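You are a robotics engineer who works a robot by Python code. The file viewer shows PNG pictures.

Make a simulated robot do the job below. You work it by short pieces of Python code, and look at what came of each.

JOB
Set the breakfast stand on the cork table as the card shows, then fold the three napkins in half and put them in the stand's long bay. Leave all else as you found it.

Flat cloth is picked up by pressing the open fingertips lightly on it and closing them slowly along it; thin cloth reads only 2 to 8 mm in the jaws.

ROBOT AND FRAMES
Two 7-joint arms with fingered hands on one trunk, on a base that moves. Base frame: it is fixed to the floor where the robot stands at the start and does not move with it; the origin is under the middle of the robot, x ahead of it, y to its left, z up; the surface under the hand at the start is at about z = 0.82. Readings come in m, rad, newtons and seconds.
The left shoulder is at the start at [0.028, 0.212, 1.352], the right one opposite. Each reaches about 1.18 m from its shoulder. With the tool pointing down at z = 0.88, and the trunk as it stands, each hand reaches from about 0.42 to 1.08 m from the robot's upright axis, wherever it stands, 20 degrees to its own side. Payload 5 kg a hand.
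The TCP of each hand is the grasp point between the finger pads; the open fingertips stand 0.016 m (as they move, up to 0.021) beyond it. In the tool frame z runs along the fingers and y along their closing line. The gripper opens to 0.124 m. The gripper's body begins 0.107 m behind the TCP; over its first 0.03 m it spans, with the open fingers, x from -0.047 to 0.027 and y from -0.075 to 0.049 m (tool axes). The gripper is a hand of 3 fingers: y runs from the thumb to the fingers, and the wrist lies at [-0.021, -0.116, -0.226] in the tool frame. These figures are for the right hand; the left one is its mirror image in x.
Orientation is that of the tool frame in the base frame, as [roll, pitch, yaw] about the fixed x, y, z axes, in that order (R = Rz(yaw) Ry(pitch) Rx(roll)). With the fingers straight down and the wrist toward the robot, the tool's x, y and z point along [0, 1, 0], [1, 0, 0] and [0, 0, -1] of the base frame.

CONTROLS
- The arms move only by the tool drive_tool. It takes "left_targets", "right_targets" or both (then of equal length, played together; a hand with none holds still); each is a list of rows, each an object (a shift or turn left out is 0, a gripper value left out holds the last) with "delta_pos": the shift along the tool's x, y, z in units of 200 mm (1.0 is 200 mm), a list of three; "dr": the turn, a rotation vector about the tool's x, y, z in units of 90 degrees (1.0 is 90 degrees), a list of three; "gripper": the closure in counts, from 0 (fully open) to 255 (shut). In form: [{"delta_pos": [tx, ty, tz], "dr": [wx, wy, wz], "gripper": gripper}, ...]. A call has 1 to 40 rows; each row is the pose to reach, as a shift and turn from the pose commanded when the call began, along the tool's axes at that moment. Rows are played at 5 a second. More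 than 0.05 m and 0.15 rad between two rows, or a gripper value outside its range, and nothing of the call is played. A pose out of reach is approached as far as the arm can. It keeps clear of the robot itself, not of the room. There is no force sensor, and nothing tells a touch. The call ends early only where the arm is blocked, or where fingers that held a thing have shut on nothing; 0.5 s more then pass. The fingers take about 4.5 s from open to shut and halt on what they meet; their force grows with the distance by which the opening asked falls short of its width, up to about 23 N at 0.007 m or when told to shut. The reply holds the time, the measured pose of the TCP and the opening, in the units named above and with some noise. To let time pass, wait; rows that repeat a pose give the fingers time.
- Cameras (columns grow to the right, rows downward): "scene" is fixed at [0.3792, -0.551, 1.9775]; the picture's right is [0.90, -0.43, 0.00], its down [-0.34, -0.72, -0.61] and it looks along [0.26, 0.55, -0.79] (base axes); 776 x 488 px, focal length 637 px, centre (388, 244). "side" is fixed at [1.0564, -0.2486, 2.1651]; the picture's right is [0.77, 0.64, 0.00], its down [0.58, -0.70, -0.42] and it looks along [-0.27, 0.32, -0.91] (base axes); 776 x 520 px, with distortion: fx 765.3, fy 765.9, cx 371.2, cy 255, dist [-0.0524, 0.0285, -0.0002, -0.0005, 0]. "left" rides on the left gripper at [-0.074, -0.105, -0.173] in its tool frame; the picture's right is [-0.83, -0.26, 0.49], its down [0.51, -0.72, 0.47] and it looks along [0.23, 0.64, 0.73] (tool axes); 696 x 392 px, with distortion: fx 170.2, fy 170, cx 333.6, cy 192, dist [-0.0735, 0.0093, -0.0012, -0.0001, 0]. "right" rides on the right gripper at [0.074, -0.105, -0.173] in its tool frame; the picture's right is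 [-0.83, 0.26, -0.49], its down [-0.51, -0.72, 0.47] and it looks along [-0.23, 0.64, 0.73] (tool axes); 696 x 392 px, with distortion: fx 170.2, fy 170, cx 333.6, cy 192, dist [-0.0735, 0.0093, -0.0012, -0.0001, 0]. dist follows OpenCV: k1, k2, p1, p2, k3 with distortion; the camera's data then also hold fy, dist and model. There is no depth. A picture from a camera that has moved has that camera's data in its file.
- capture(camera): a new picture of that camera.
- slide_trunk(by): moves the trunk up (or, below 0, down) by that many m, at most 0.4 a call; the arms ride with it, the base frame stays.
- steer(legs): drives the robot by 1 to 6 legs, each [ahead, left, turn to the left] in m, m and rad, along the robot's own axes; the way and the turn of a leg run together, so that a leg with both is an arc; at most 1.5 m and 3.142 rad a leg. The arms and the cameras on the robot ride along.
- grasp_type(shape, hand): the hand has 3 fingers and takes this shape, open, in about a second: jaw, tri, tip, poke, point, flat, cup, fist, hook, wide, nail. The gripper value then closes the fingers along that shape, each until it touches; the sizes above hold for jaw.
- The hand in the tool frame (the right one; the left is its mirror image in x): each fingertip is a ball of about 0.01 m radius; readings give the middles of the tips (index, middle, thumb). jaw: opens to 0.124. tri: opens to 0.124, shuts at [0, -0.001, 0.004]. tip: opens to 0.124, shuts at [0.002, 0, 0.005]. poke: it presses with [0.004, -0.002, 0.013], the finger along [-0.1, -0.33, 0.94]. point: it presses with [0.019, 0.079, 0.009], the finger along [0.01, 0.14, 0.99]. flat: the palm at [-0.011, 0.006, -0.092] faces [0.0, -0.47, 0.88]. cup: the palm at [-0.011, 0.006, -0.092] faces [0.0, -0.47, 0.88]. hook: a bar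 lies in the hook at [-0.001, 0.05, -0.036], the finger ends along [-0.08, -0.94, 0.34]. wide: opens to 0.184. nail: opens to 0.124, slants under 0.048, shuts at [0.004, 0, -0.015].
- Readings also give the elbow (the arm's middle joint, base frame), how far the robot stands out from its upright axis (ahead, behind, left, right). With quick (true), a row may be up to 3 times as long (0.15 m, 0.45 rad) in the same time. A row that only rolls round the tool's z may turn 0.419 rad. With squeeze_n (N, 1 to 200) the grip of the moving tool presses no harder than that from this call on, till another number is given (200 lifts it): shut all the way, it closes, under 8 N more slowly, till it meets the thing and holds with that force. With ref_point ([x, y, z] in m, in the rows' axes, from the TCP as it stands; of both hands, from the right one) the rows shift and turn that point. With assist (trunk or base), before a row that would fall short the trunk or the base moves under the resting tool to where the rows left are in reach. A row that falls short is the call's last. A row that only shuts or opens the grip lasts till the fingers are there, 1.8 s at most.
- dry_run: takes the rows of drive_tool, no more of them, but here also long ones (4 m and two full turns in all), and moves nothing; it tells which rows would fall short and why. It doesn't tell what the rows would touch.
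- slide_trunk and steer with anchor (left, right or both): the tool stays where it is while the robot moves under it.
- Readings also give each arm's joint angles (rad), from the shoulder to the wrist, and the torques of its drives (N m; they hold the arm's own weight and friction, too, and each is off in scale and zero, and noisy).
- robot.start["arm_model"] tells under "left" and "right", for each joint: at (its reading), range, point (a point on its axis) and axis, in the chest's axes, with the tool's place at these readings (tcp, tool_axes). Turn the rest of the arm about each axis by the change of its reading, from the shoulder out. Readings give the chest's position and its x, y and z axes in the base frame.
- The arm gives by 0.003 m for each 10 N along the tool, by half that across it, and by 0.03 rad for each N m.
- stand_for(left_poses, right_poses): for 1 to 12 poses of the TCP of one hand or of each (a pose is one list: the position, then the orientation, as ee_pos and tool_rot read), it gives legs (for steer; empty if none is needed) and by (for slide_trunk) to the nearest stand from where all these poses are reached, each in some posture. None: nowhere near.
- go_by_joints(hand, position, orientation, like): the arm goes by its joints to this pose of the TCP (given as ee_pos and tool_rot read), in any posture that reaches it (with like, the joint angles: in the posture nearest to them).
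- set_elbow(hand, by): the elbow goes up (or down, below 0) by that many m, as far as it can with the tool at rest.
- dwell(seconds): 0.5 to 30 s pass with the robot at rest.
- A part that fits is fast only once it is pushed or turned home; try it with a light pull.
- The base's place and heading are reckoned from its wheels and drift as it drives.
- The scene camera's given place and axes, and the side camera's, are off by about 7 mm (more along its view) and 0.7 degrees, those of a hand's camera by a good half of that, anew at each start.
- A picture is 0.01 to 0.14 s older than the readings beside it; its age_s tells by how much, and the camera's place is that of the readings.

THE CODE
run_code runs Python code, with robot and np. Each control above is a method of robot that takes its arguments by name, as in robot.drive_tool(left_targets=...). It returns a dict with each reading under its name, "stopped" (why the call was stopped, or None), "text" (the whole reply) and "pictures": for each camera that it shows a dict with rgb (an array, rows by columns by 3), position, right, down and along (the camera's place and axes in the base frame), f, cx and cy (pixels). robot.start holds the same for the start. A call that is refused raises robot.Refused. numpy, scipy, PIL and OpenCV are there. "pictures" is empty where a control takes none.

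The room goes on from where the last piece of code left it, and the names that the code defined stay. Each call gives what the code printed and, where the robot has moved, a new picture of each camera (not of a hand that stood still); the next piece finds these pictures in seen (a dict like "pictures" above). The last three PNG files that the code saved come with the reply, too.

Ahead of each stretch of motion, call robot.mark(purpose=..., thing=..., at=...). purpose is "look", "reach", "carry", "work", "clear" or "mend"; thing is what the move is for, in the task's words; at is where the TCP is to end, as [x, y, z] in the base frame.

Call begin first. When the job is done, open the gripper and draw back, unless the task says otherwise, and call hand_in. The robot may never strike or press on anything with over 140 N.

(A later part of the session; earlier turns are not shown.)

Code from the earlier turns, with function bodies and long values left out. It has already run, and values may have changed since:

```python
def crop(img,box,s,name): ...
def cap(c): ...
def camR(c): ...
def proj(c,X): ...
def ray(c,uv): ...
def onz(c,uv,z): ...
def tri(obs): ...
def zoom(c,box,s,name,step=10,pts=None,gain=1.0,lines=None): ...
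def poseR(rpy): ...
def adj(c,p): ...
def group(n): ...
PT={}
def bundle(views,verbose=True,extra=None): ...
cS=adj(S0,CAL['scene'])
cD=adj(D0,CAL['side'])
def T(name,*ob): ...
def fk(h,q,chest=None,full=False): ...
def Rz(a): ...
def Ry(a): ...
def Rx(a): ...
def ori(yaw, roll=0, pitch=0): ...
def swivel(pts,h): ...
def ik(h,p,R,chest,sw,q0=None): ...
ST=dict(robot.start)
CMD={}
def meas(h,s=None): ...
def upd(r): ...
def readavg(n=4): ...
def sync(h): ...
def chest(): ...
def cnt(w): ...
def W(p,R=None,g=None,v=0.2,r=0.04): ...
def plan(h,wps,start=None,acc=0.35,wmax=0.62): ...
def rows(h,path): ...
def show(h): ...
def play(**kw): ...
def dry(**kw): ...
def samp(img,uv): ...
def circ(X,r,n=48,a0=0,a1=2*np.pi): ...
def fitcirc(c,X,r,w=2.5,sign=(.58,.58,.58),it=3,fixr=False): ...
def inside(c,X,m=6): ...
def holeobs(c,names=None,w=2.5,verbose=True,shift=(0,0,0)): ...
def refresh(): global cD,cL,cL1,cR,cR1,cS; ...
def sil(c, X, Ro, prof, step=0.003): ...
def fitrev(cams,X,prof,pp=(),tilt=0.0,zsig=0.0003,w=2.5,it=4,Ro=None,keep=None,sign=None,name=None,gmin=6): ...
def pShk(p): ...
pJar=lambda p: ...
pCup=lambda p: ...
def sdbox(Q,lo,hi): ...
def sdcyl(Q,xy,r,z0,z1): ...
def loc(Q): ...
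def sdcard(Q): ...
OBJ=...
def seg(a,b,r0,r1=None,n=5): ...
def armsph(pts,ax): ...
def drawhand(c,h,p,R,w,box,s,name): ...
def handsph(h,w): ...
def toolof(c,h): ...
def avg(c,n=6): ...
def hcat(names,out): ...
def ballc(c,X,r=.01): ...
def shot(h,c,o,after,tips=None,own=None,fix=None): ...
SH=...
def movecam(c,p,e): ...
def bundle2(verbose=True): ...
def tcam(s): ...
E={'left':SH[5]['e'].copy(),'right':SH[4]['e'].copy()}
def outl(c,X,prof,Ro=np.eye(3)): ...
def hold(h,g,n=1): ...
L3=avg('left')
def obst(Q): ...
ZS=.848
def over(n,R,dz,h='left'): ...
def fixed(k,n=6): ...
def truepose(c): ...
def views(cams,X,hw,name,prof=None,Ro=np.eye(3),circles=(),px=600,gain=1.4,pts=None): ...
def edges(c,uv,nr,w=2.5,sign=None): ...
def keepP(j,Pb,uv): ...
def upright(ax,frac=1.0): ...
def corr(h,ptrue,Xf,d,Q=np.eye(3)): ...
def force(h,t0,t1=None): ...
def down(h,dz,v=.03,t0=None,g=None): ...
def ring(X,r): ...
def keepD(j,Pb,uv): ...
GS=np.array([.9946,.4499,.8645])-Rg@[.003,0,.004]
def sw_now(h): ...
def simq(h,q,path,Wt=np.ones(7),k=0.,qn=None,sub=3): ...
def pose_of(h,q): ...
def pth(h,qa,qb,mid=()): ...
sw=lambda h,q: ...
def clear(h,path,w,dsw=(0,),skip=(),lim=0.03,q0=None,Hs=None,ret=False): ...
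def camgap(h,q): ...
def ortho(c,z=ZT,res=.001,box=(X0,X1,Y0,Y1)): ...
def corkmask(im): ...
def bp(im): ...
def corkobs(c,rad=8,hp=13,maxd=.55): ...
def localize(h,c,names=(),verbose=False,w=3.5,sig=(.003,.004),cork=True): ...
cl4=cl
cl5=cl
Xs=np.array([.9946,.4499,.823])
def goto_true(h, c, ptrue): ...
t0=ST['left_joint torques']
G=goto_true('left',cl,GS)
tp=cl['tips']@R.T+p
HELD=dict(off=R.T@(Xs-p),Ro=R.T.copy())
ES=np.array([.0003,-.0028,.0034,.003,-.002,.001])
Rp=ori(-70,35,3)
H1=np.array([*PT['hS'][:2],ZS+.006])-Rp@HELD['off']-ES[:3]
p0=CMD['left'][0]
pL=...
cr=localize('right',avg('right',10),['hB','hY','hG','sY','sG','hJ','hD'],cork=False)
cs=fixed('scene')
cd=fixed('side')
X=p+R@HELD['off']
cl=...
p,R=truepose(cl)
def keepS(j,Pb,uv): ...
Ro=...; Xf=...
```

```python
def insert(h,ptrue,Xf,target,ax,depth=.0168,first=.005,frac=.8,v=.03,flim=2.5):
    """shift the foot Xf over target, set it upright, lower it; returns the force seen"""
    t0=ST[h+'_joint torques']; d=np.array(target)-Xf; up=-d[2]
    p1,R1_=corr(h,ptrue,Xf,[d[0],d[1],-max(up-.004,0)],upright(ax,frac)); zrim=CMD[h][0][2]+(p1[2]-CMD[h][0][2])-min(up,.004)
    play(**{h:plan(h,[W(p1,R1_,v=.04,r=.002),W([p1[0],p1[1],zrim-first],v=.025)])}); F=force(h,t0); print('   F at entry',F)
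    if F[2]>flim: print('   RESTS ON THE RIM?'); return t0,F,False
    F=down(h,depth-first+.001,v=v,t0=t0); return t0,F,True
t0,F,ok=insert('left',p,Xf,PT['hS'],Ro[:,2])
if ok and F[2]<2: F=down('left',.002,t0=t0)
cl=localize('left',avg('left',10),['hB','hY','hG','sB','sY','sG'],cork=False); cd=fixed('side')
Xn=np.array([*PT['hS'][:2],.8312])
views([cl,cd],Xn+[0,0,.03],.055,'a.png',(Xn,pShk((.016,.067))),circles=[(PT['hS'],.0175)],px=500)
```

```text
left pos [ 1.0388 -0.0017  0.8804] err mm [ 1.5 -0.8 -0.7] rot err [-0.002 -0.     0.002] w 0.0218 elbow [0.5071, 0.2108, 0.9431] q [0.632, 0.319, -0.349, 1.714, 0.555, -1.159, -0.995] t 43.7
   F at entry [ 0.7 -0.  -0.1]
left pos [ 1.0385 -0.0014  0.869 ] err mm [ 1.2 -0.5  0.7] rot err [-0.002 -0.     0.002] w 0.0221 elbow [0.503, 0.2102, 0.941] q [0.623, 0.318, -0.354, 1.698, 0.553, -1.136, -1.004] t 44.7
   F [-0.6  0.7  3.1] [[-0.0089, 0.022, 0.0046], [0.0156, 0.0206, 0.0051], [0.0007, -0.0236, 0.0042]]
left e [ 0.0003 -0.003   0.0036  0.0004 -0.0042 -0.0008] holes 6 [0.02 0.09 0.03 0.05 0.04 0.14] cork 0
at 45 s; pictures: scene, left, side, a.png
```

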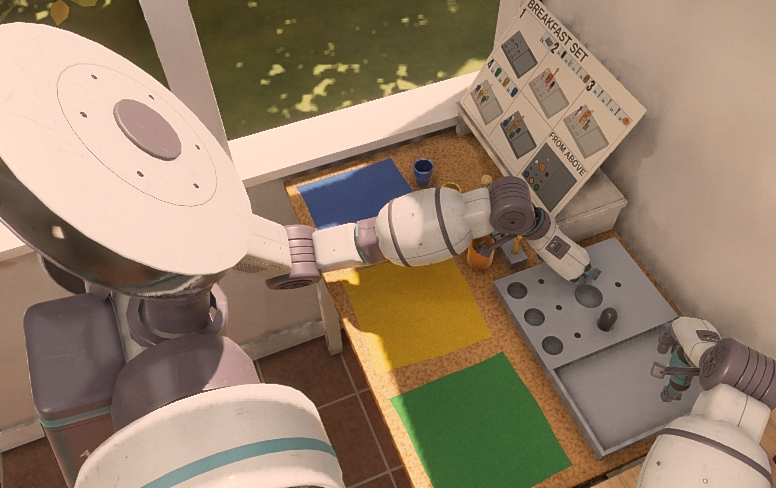

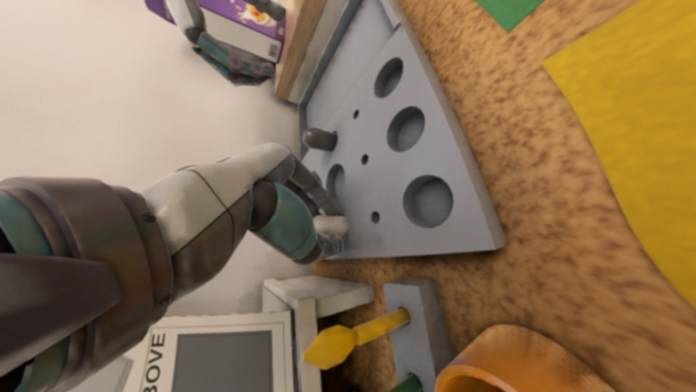

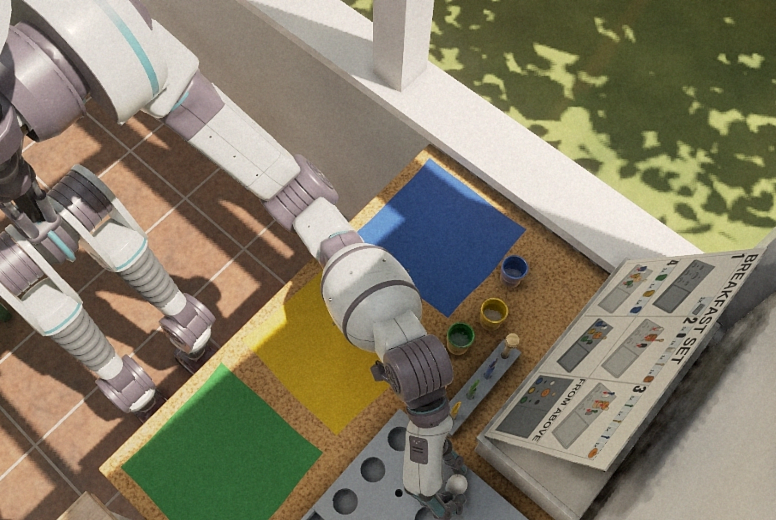

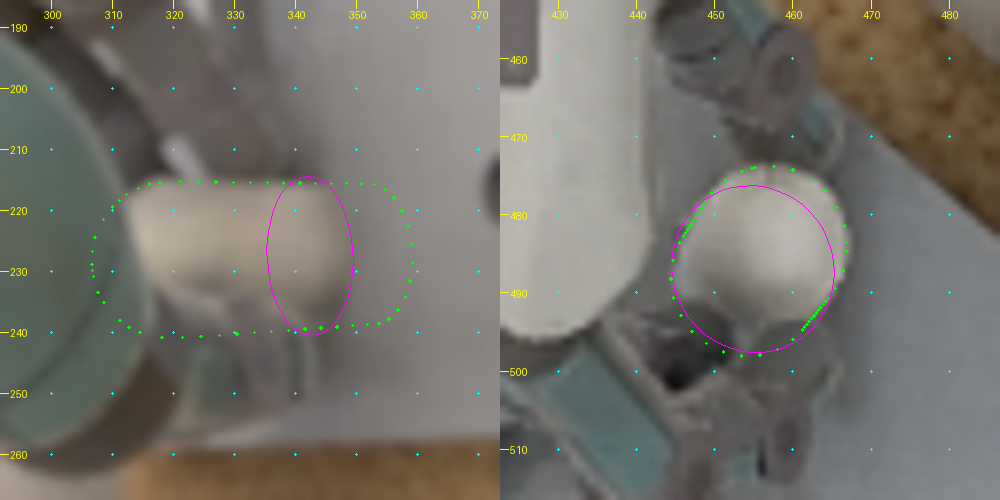

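```python
OBJ['salt']=[*PT['hS'][:2],.016,.899]
cR1t=tcam(SH[2]); cR0t=tcam(SH[0]); cL2t=tcam(SH[5])
pDip=lambda p:[(0,0),(0,.005),(p[0],.005),(p[0],p[2]),(p[1],p[2]),(p[1],0)]
kd=lambda j,Pb,uv:Pb[:,2]>.023
Xd,Rd,ppd=fitrev([cS,cD,cR0t,cR1t,cl4,cL2t],[.973,.240,.829],pDip,(.084,.108,.0115),tilt=.05,keep=kd,w=2,name='a.png')
print('head centre',Xd+Rd[:,2]*(ppd[0]+ppd[1])/2)
pLid=lambda p:[(0,0),(0,p[0]),(p[1],p[0]),(p[1]+.001,p[2]),(p[3],p[2]),(p[3],p[4]),(p[5],p[4]),(p[5],0)]
cL3l=localize('left',L3); 
Xl=np.array([1.088,.243,.823])
views([cL3l,cl4,cl5,cL2t,cR0t],Xl+[0,0,.012],.045,'b.png',px=400,gain=1.8,circles=[(Xl+[0,0,.008],.028),(Xl+[0,0,.03],.01)])
```

```text
fit [0.9723 0.2371 0.829 ] axis [-0.0042  0.0023  1.    ] shape [0.0877 0.1072 0.0112] med res [(77, np.float64(0.4)), (77, np.float64(0.46)), (77, np.float64(0.35)), (77, np.float64(0.22)), (77, np.float64(0.53)), (77, np.float64(0.34))]
head centre [0.9719 0.2373 0.9265]
left e [ 0.0022 -0.0024  0.0006  0.0016 -0.0008  0.001 ] holes 0 [] cork 81 0.2
at 45 s; pictures: b.png
```

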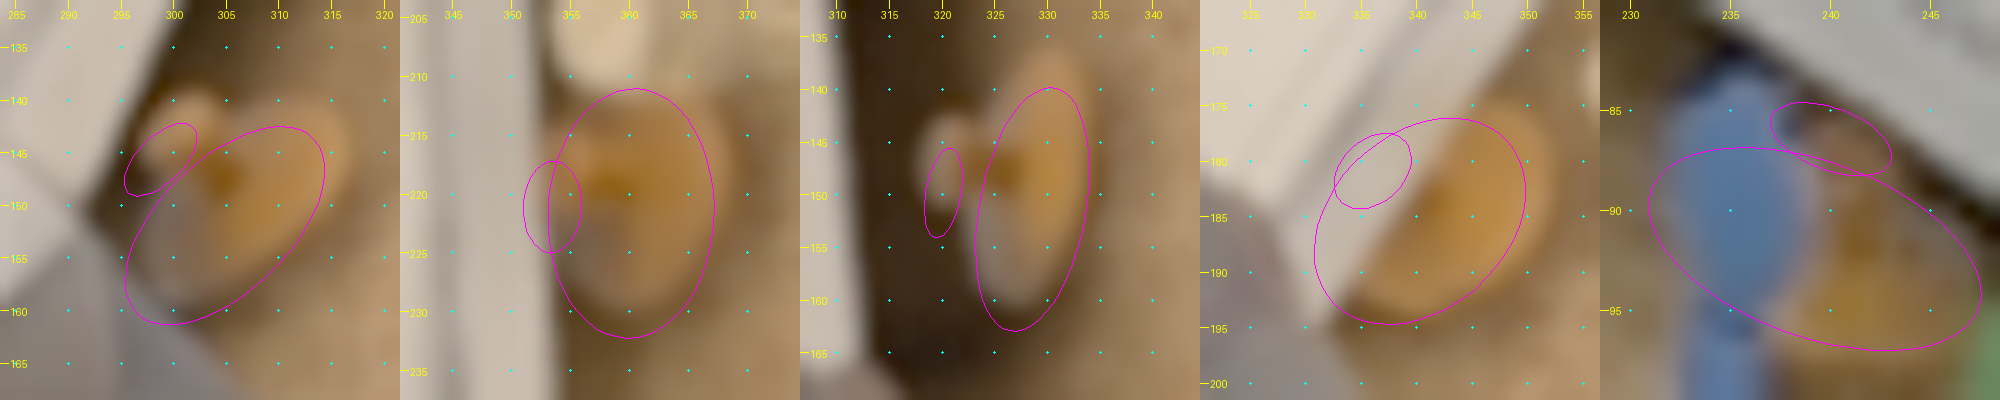

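View /workdir/runs/start0/a.png

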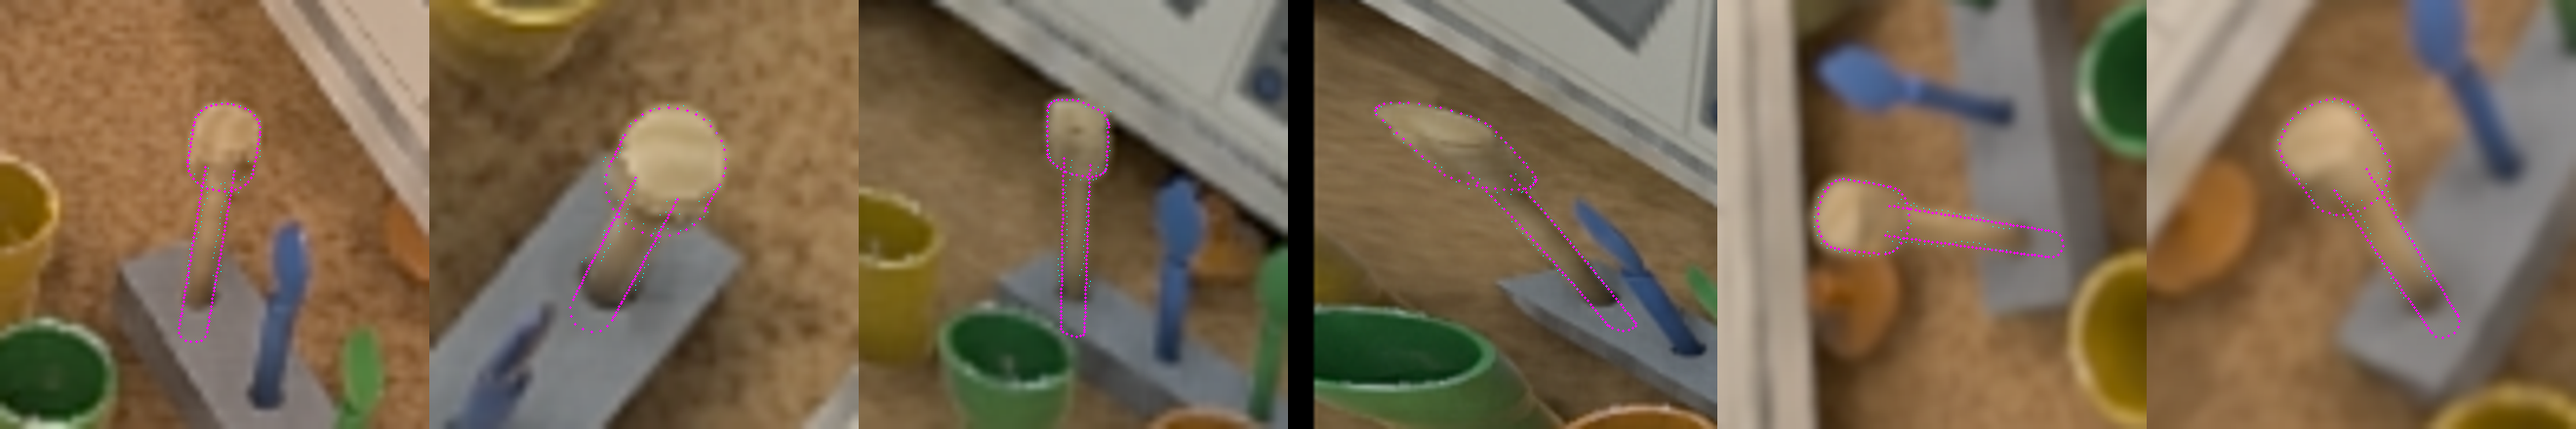

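```python
p0,R0_=CMD['left']
for yaw in(-30,-15,0):
    Rg=ori(yaw); GD=np.array([.9719,.2373,.925])-Rg@[.003,0,.0045]; G=GD-[.0018,-.0026,.002]
    pL=plan('left',[W(p0+[-.003,0,.055],v=.1,r=.03),W([.99,.05,1.0],ori(-50,22,2),r=.06),W(G+[0,-.01,.07],Rg,r=.04),W(G+[0,0,.035],Rg,v=.1,r=.01),W(G,v=.05)])
    q=clear('left',pL,.046,lim=.04)
    H1=np.array([*PT['hD'][:2],.955]); pC=plan('left',[W(G+[0,0,.04],v=.06,r=.01),W([.98,.18,1.06],r=.06),W([1.0,.0,1.05],ori(-25),r=.06),W(H1+[0,0,.05],r=.03),W(H1),W(H1-[0,0,.024])],start=pL[-1][:2])
    clear('left',pC,.02,q0=q,lim=.05,skip=('dip',))
views([cl5,cr,cR1t,cL3l],Xd+[0,0,.085],.04,'b.png',(Xd,pDip(ppd)),Rd,px=480,gain=1.3)
```

```text
left rows 18 sw 16..26 end 17 q [ 0.6   0.38  0.16  1.71  0.71 -1.57 -0.53] limit margin 0.33 (j6) cam-forearm 0.022 [('hand:salt', 0.006, 1), ('hand:dip', 0.01, 17), ('hand:stand', 0.011, 0), ('hand:spB', 0.011, 17), ('hand:shelf', 0.012, 17), ('hand:card', 0.016, 17), ('hand:spY', 0.029, 5), ('hand:legR', 0.033, 2), ('hand:table', 0.037, 0)]
left rows 18 sw 11..17 end 11 q [ 0.91  0.06 -0.25  1.37  0.33 -1.38 -0.17] limit margin 0.23 (j6) cam-forearm 0.028 [('hand:spB', 0.009, 0), ('hand:card', 0.024, 0), ('hand:shelf', 0.025, 0), ('hand:wall', 0.032, 15)]
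left rows 19 sw 13..26 end 14 q [ 0.57  0.33  0.18  1.78  0.52 -1.55 -0.32] limit margin 0.34 (j6) cam-forearm 0.022 [('hand:salt', 0.006, 1), ('hand:stand', 0.011, 0), ('hand:dip', 0.011, 18), ('hand:shelf', 0.012, 18), ('hand:card', 0.014, 18), ('hand:spB', 0.021, 18), ('hand:spY', 0.03, 5), ('hand:legR', 0.033, 2), ('hand:table', 0.037, 0)]
left rows 18 sw 10..14 end 10 q [ 0.9   0.04 -0.23  1.37  0.31 -1.38 -0.18] limit margin 0.22 (j6) cam-forearm 0.049 [('hand:spB', 0.016, 1), ('hand:card', 0.023, 0), ('hand:shelf', 0.025, 0), ('hand:wall', 0.032, 15)]
left rows 21 sw 10..26 end 11 q [ 0.56  0.26  0.18  1.83  0.31 -1.54 -0.1 ] limit margin 0.33 (j6) cam-forearm 0.022 [('hand:salt', 0.006, 1), ('hand:stand', 0.011, 0), ('hand:dip', 0.011, 18), ('hand:shelf', 0.014, 20), ('hand:card', 0.016, 20), ('hand:spB', 0.03, 20), ('hand:spY', 0.03, 5), ('hand:legR', 0.033, 2), ('hand:table', 0.037, 0)]
left rows 18 sw 8..11 end 8 q [ 0.9   0.02 -0.21  1.37  0.29 -1.39 -0.2 ] limit margin 0.21 (j6) cam-forearm 0.054 [('hand:spB', 0.022, 1), ('hand:card', 0.025, 0), ('hand:shelf', 0.027, 0), ('hand:wall', 0.032, 15)]
at 45 s; pictures: b.png
```

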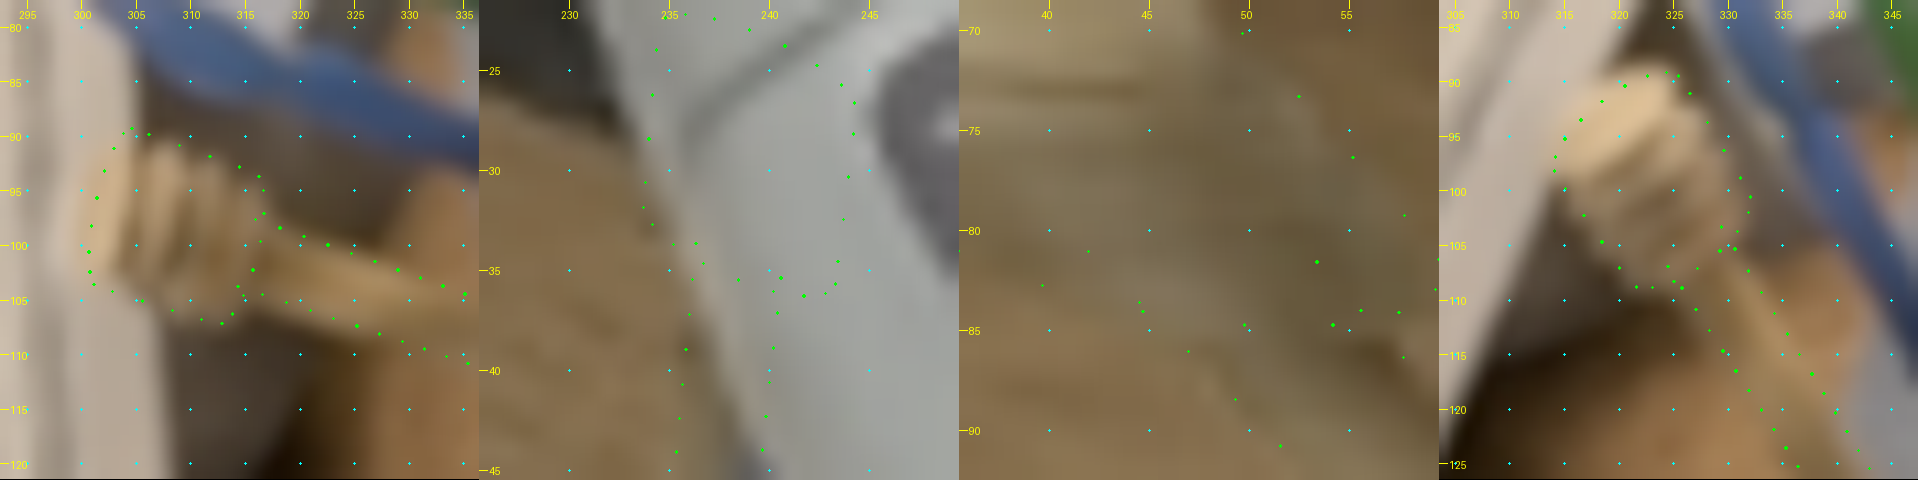

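```python
def release(h,w,dz=.001,**kw):
    p0,R0_=CMD[h]; return play(**{h:[(p0+[0,0,dz],R0_,None),(p0+[0,0,dz],R0_,cnt(w))]},**kw)
robot.mark(purpose='clear',thing='salt shaker',at=(CMD['left'][0]+[0,0,.055]).tolist())
r=release('left',.046)
p0,R0_=CMD['left']; dcm=meas('left')[0]-p0
Rg=ori(-15); GD=np.array([.9719,.2373,.9272])-Rg@[.003,0,.0045]; G=GD-[.0018,-.0026,.002]-dcm
pL=plan('left',[W(p0+[-.003,0,.055],v=.1,r=.03),W([.99,.05,1.0],ori(-50,22,2),r=.06),W(G+[0,-.01,.07],Rg,r=.04),W(G+[0,0,.035],Rg,v=.1,r=.01),W(G,v=.05)])
robot.mark(purpose='reach',thing='honey dipper',at=G.tolist())
r=play(left=pL); print(sw_now('left'))
E['left']=np.array([.0018,-.0026,.002,.001,-.001,.001])
cl=localize('left',avg('left',10),['hB','hY','hG']); p,R=truepose(cl); print(p,GD,(GD-p)*1000); cs=fixed('scene'); cd=fixed('side'); tp=cl['tips']@R.T+p
views([cl,cs,cd],Xd+[0,0,.08],.06,'a.png',(Xd,pDip(ppd)),Rd,pts=tp)
cl6=cl
```

```text
left pos [ 1.0385 -0.0014  0.869 ] err mm [ 1.2 -0.5 -0.3] rot err [ 0.001 -0.     0.003] w 0.0427 elbow [0.503, 0.2102, 0.941] q [0.623, 0.319, -0.354, 1.7, 0.553, -1.138, -1.004] t 46.3
left pos [0.9689 0.2365 0.9302] err mm [ 0.8 -1.   0.2] rot err [ 0.003 -0.004  0.004] w 0.0442 elbow [0.48, 0.2311, 0.9371] q [0.569, 0.326, 0.176, 1.787, 0.515, -1.548, -0.309] t 50.5
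14.641706798573754
left e [ 0.002  -0.0027  0.0031  0.0032 -0.0054  0.0033] holes 3 [0.42 0.45 0.57] cork 131 0.19
[0.9708 0.2334 0.9333] [0.9711 0.2344 0.9317] [ 0.3002  1.0232 -1.5738]
at 51 s; pictures: scene, left, side, a.png
```

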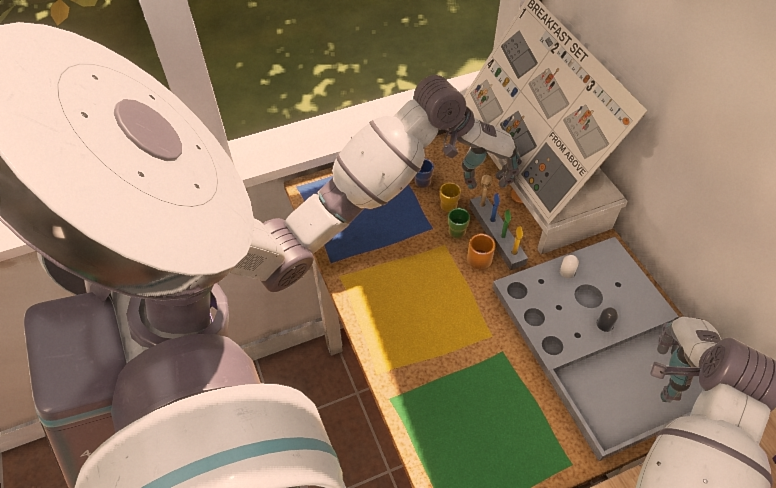

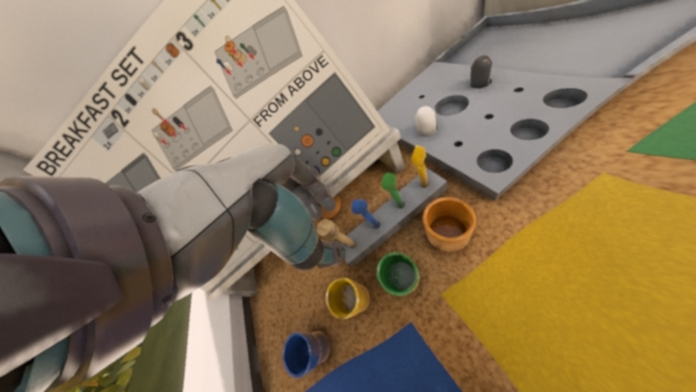

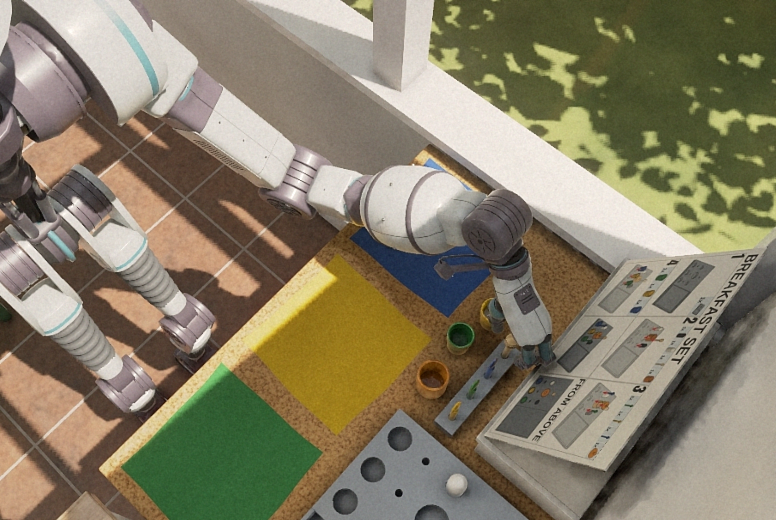

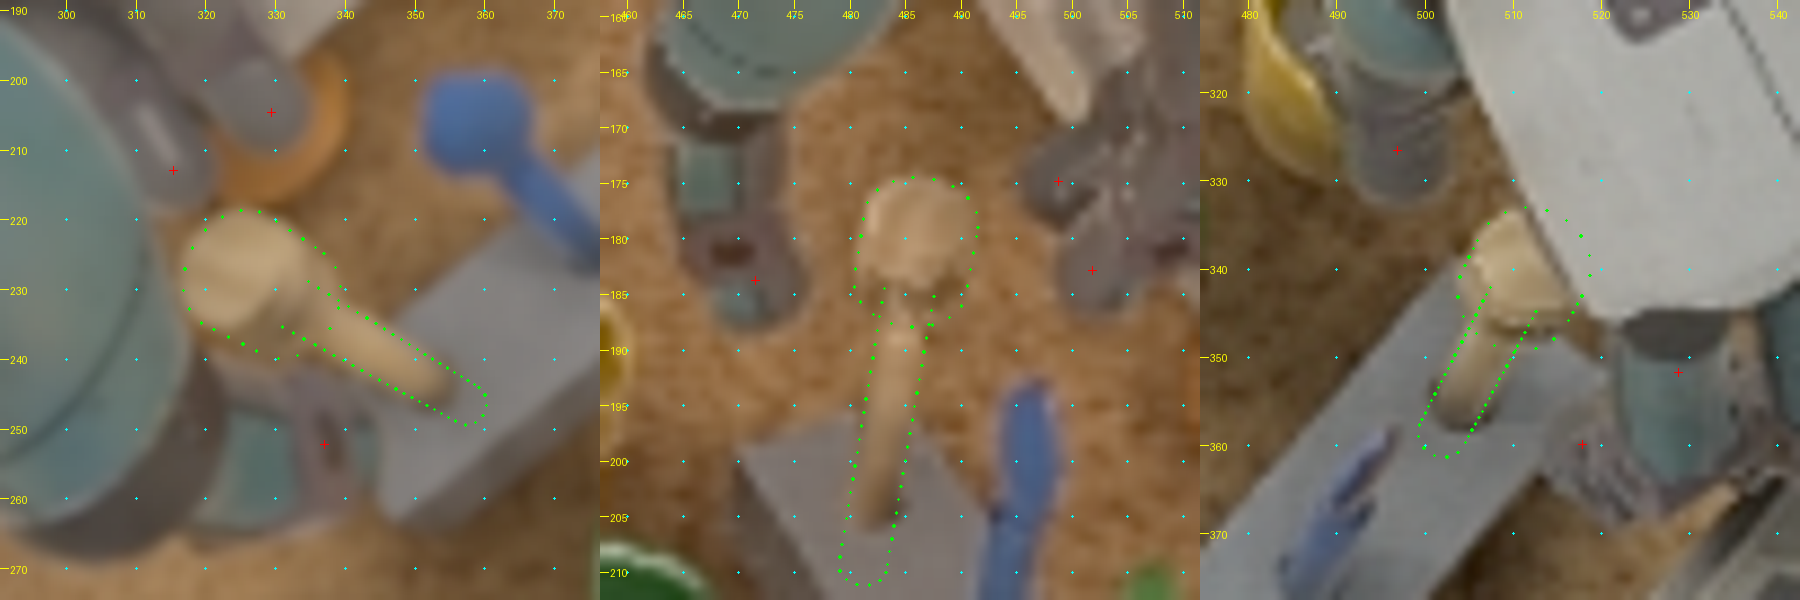

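```python
E['left']=cl['e'].copy(); t0=ST['left_joint torques']
G=goto_true('left',cl,GD); R0_=CMD['left'][1]
r=play(left=[(G,R0_,None),(G,R0_,255),(G,R0_,255)],squeeze_n=9); print(force('left',t0),ST['left_fingertips'])
cl=localize('left',avg('left',10),['hB','hY','hG']); p,R=truepose(cl); cs=fixed('scene'); cd=fixed('side'); tp=cl['tips']@R.T+p; print(tp-[.9719,.2373,.9272])
views([cl,cs,cd],Xd+[0,0,.07],.06,'a.png',(Xd,pDip(ppd)),Rd,pts=tp)
```

```text
left pos [0.9695 0.2376 0.9281] err mm [ 1.1 -0.9 -0.3] rot err [ 0.003 -0.004  0.004] w 0.0126 elbow [0.479, 0.232, 0.9371] q [0.567, 0.326, 0.178, 1.782, 0.515, -1.545, -0.312] t 52.6
[ 0.2 -0.1  0.4] [[-0.0087, 0.0175, 0.0047], [0.0156, 0.015, 0.0055], [-0.0003, -0.0185, 0.0042]]
left e [ 0.0019 -0.0027  0.0031  0.0032 -0.0053  0.0031] holes 3 [0.43 0.48 0.62] cork 150 0.17
[[ 0.0143 -0.0154 -0.0005]
 [ 0.018   0.0088 -0.0012]
 [-0.0184  0.0018 -0.0002]]
at 53 s; pictures: scene, left, side, a.png
```

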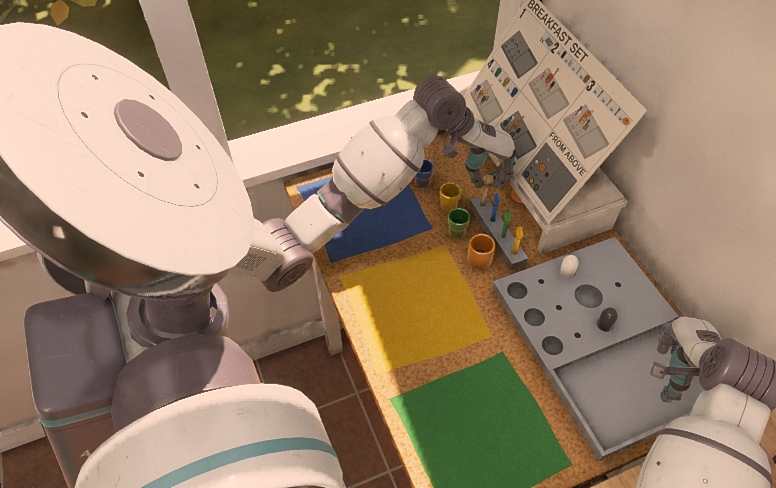

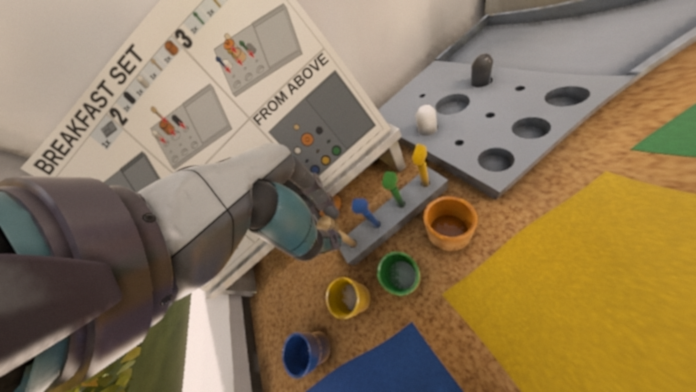

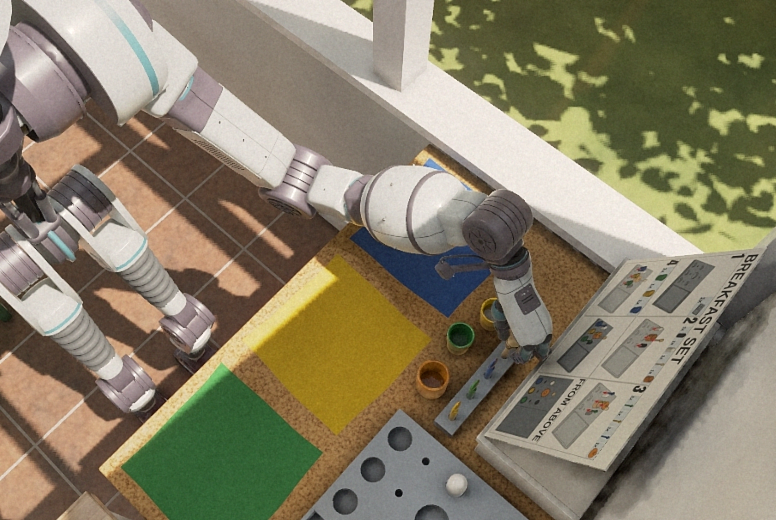

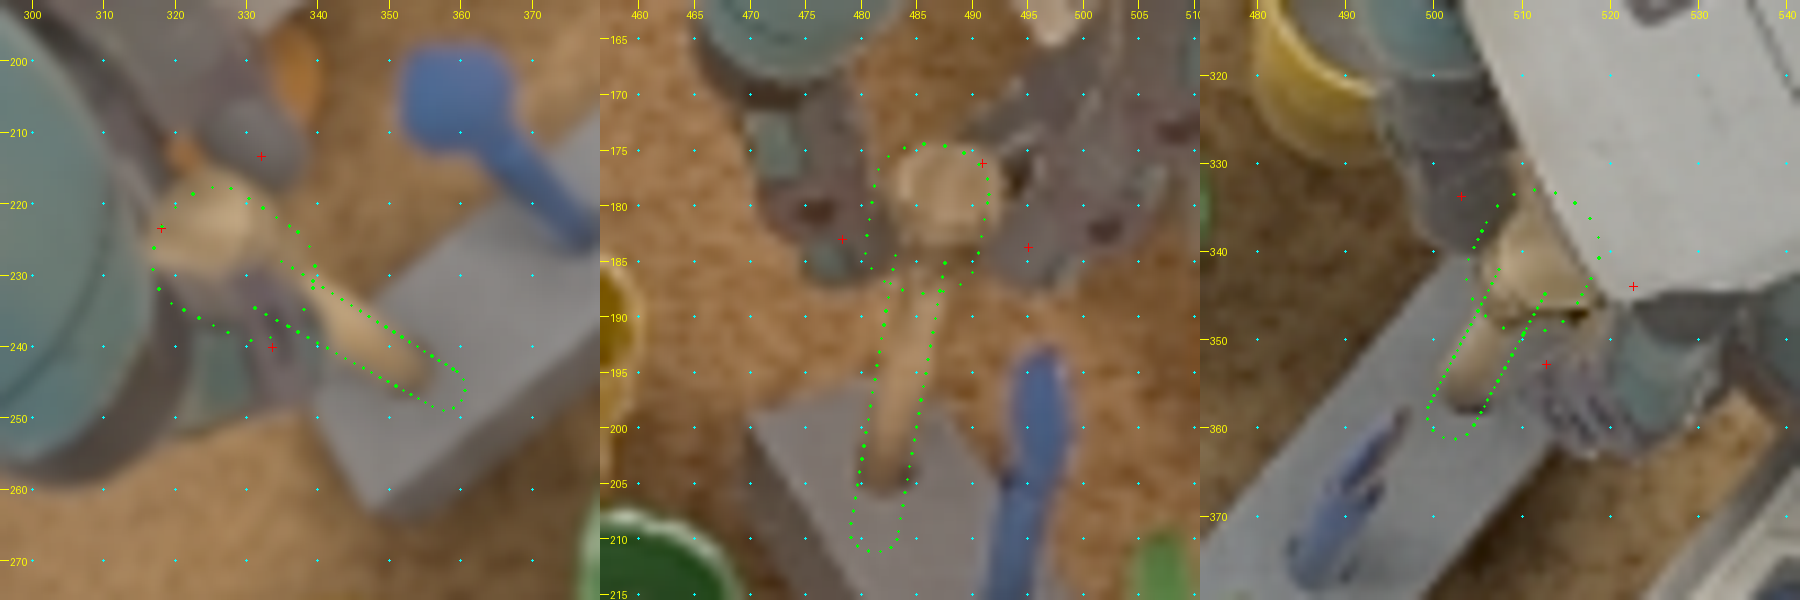

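```python
HELD=dict(off=R.T@(np.array([.9723,.2371,.827])-p),Ro=R.T.copy()); OBJ.pop('dip',None); E['left']=cl['e'].copy()
Rp=ori(-25); p0=CMD['left'][0]; dcm=meas('left')[0]-p0
H1=np.array([*PT['hD'][:2],ZS+.008])-Rp@HELD['off']-ES[:3]-dcm
pL=plan('left',[W(p0+[0,0,.035],v=.06,r=.005),W(p0+[-.008,-.005,.135],v=.16,r=.04),W([1.0,.02,1.065],Rp,r=.07),W(H1+[0,0,.055],r=.04),W(H1,v=.07)])
clear('left',pL,.015,lim=.05)
robot.mark(purpose='carry',thing='honey dipper',at=H1.tolist())
r=play(left=pL); print(sw_now('left'))
E['left']=ES.copy()
cl=localize('left',avg('left',10),['hB','hY','hG','sB','sY','sG','hJ'],verbose=True,cork=False); cr=localize('right',avg('right',10),['hB','hY','hG','sB','sY','sG','hJ'],cork=False); cs=fixed('scene')
p,R=truepose(cl); X=p+R@HELD['off']; Ro=R@HELD['Ro']; print(X,PT['hD'])
views([cl,cr,cs],X+[0,0,.04],.07,'a.png',(X,pDip(ppd+[.002,.003,0])),Ro,circles=[(PT['hD'],.0065)])
```

```text
left rows 21 sw 10..14 end 10 q [ 0.92  0.05 -0.23  1.4   0.32 -1.43 -0.17] limit margin 0.20 (j6) cam-forearm 0.047 [('hand:spB', 0.017, 0), ('hand:card', 0.024, 0), ('hand:shelf', 0.026, 0), ('hand:wall', 0.033, 18)]
left pos [ 1.1219 -0.0734  0.9567] err mm [ 1.6 -0.3 -0.6] rot err [-0.003  0.002  0.006] w 0.0127 elbow [0.645, 0.1659, 1.034] q [0.993, 0.232, -0.492, 1.398, 0.522, -1.337, 0.033] t 57.2
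29.008313794076688
  hG [-0.1  0.1] 21.1 0.14;  sB [-0.1  0.1] 6.1 0.06;  sY [ 0.  -0.2] 5.9 0.1;  sG [0.2 0.1] 6.0 0.06;  hJ [ 0.  -0.1] 28.7 0.09;
left e [ 0.0011 -0.0025  0.0024  0.0026 -0.0027  0.0016] holes 5 [0.12 0.09 0.16 0.21 0.09] cork 0 
right e [-0.004   0.0062 -0.      0.0025  0.0011 -0.0038] holes 7 [0.05 0.03 0.12 0.04 0.07 0.08 0.04] cork 0 
[ 1.1233 -0.0742  0.8546] [ 1.122  -0.0749  0.8482]
at 57 s; pictures: scene, left, side, a.png
```

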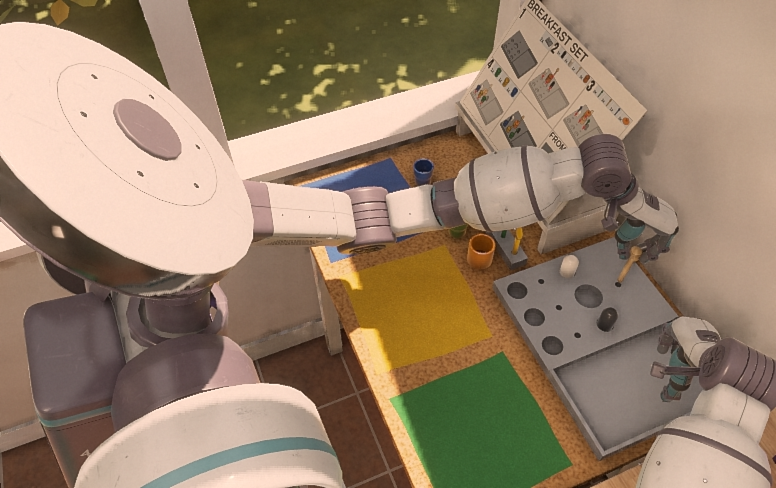

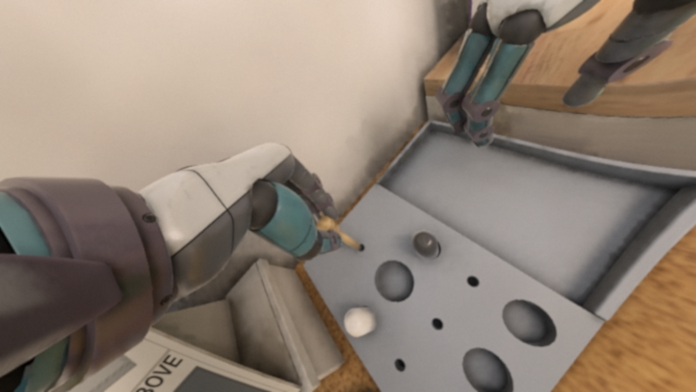

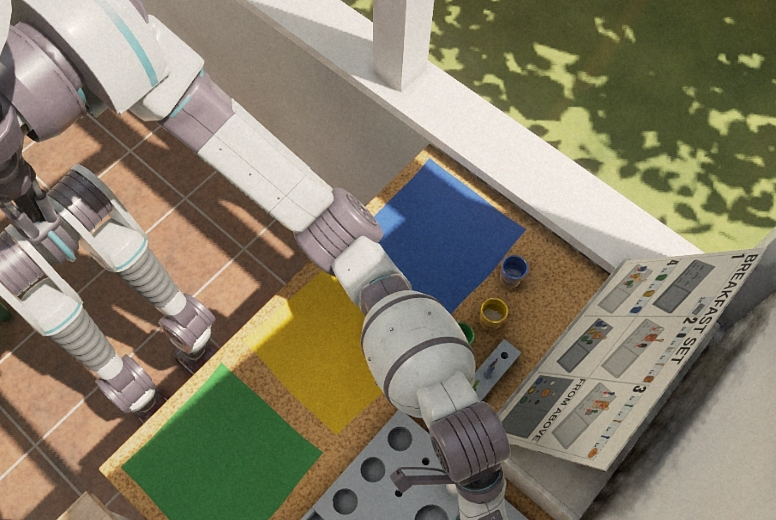

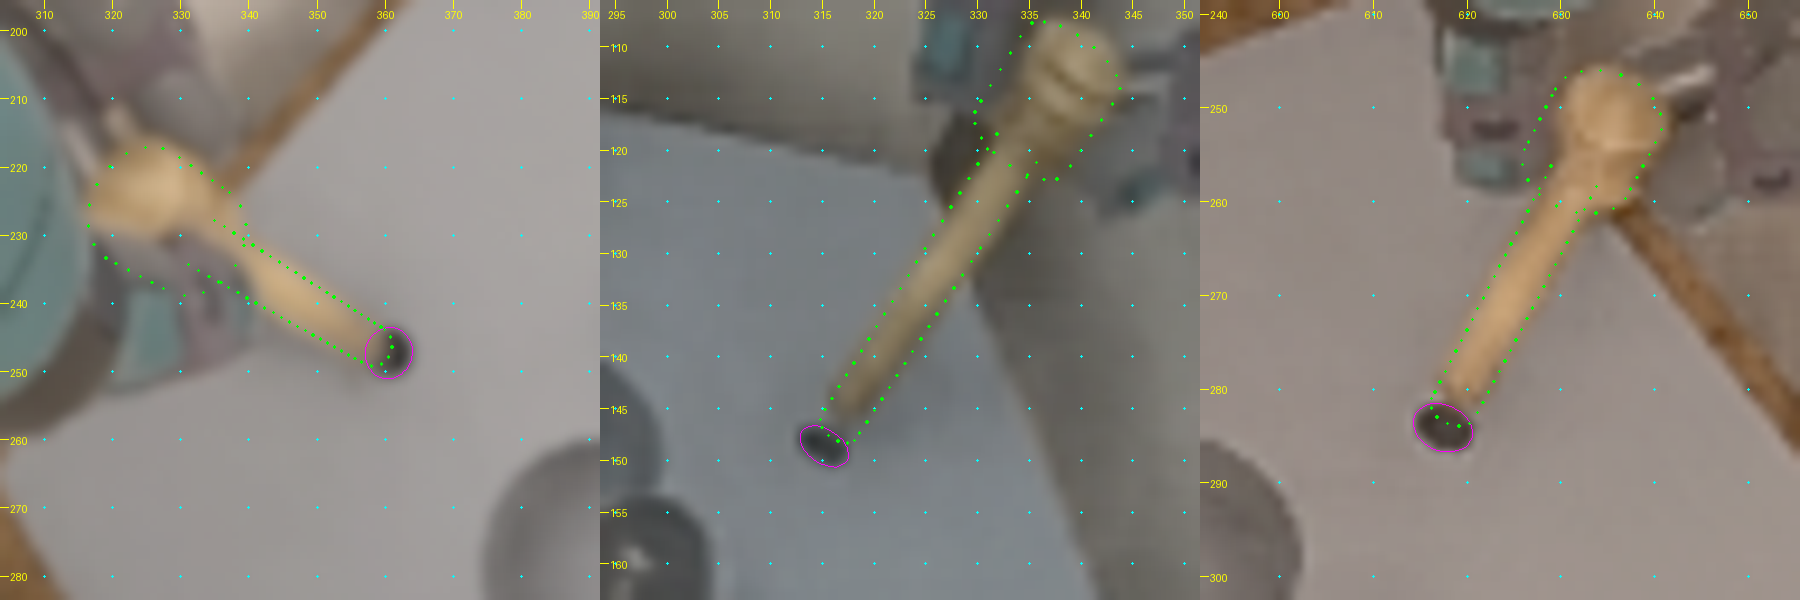

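```python
pStick=lambda p:[(0,0),(0,p[0]),(.08,p[0]),(.08,0)]
def keepH(j,Pb,uv):
    m=(Pb[:,2]<.06)
    if j==0: m&=uv[:,0]>343
    if j==1: m&=(uv[:,1]>131)|((uv[:,0]<327)&(uv[:,1]>125))
    return m
Xf,Ro,pp=fitrev([cl,cr,cs],X+[0,0,.005],pStick,(.0045,),Ro=Ro,tilt=.06,zsig=.01,w=2,keep=keepH,sign=(-.75,-.1,.65),name='a.png',gmin=3)
print(((PT['hD']-Xf)*1000).round(1),'tcp above foot',p[2]-Xf[2])
for pair in([cl,cr],[cr,cs],[cl,cs]):
    idx=[[id(c) for c in(cl,cr,cs)].index(id(c)) for c in pair]
    fitrev(pair,Xf,pStick(pp),Ro=Ro,tilt=.06,zsig=.01,w=1.5,keep=lambda j,Pb,uv:keepH(idx[j],Pb,uv),sign=(-.75,-.1,.65),gmin=3)
```

```text
fit [ 1.1212 -0.0742  0.8652] axis [ 0.04   -0.0157  0.9991] shape [0.0047] med res [(38, np.float64(0.16)), (39, np.float64(0.15)), (44, np.float64(0.12))]
[  0.8  -0.7 -17. ] tcp above foot 0.09378063596850972
fit [ 1.1211 -0.0741  0.8659] axis [ 0.0413 -0.0176  0.999 ] shape [] med res [(38, np.float64(0.16)), (39, np.float64(0.15))]
fit [ 1.1202 -0.0752  0.8666] axis [ 0.0519 -0.0033  0.9986] shape [] med res [(38, np.float64(0.15)), (44, np.float64(0.1))]
fit [ 1.1222 -0.0738  0.8626] axis [ 0.0189 -0.0205  0.9996] shape [] med res [(40, np.float64(0.17)), (44, np.float64(0.1))]
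at 57 s; pictures: a.png
```

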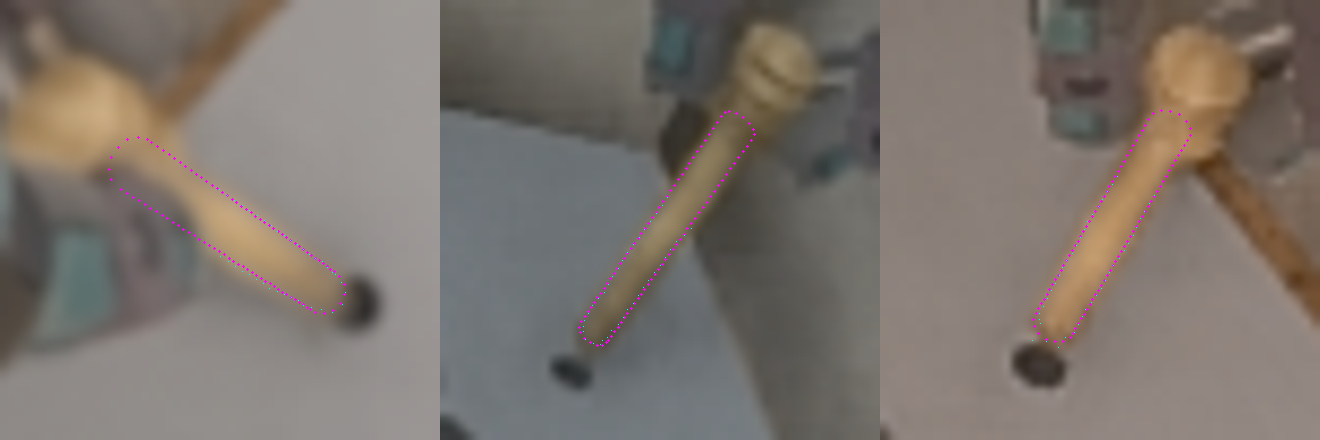

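```python
Xf=np.array([1.1213,-.0741,.862]); axd=np.array([.035,-.016,1]); axd/=np.linalg.norm(axd)
t0,F,ok=insert('left',p,Xf,PT['hD'],axd,first=.008,flim=1.8)
n=0
while ok and F[2]<1.8 and n<3: F=down('left',.003,t0=t0); n+=1
cl=localize('left',avg('left',10),['hB','hY','hG','sB','sY','sG','hJ'],cork=False); cr=localize('right',avg('right',10),['hB','hY','hG','sB','sY','sG','hJ'],cork=False); cs=fixed('scene')
Xn=np.array([*PT['hD'][:2],.831]); print(truepose(cl)[0])
views([cl,cr,cs],Xn+[0,0,.05],.07,'a.png',(Xn,pDip((.085,.105,.0112))),circles=[(PT['hD'],.0065)])
```

```text
left pos [ 1.1194 -0.0731  0.9347] err mm [ 1.2 -0.5 -0.8] rot err [-0.001  0.004  0.004] w 0.0127 elbow [0.6319, 0.1682, 1.0208] q [0.956, 0.237, -0.49, 1.405, 0.511, -1.279, 0.026] t 58.6
   F at entry [-0.1  0.3  0.4]
left pos [ 1.1196 -0.0731  0.9263] err mm [ 1.4 -0.5  0.6] rot err [-0.001  0.004  0.004] w 0.0127 elbow [0.6301, 0.1681, 1.019] q [0.948, 0.236, -0.492, 1.395, 0.508, -1.265, 0.023] t 59.4
   F [-0.4  0.5  2.9] [[-0.0085, 0.017, 0.0044], [0.0164, 0.016, 0.0055], [-0.0003, -0.0185, 0.0042]]
left e [ 0.0009 -0.0026  0.0027  0.0031 -0.0033  0.0018] holes 5 [0.1  0.07 0.14 0.22 0.12] cork 0 
right e [-0.004   0.0062 -0.0001  0.0028  0.0009 -0.004 ] holes 7 [0.07 0.03 0.11 0.03 0.11 0.03 0.02] cork 0 
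[ 1.1204 -0.076   0.929 ]
at 59 s; pictures: scene, left, side, a.png
```

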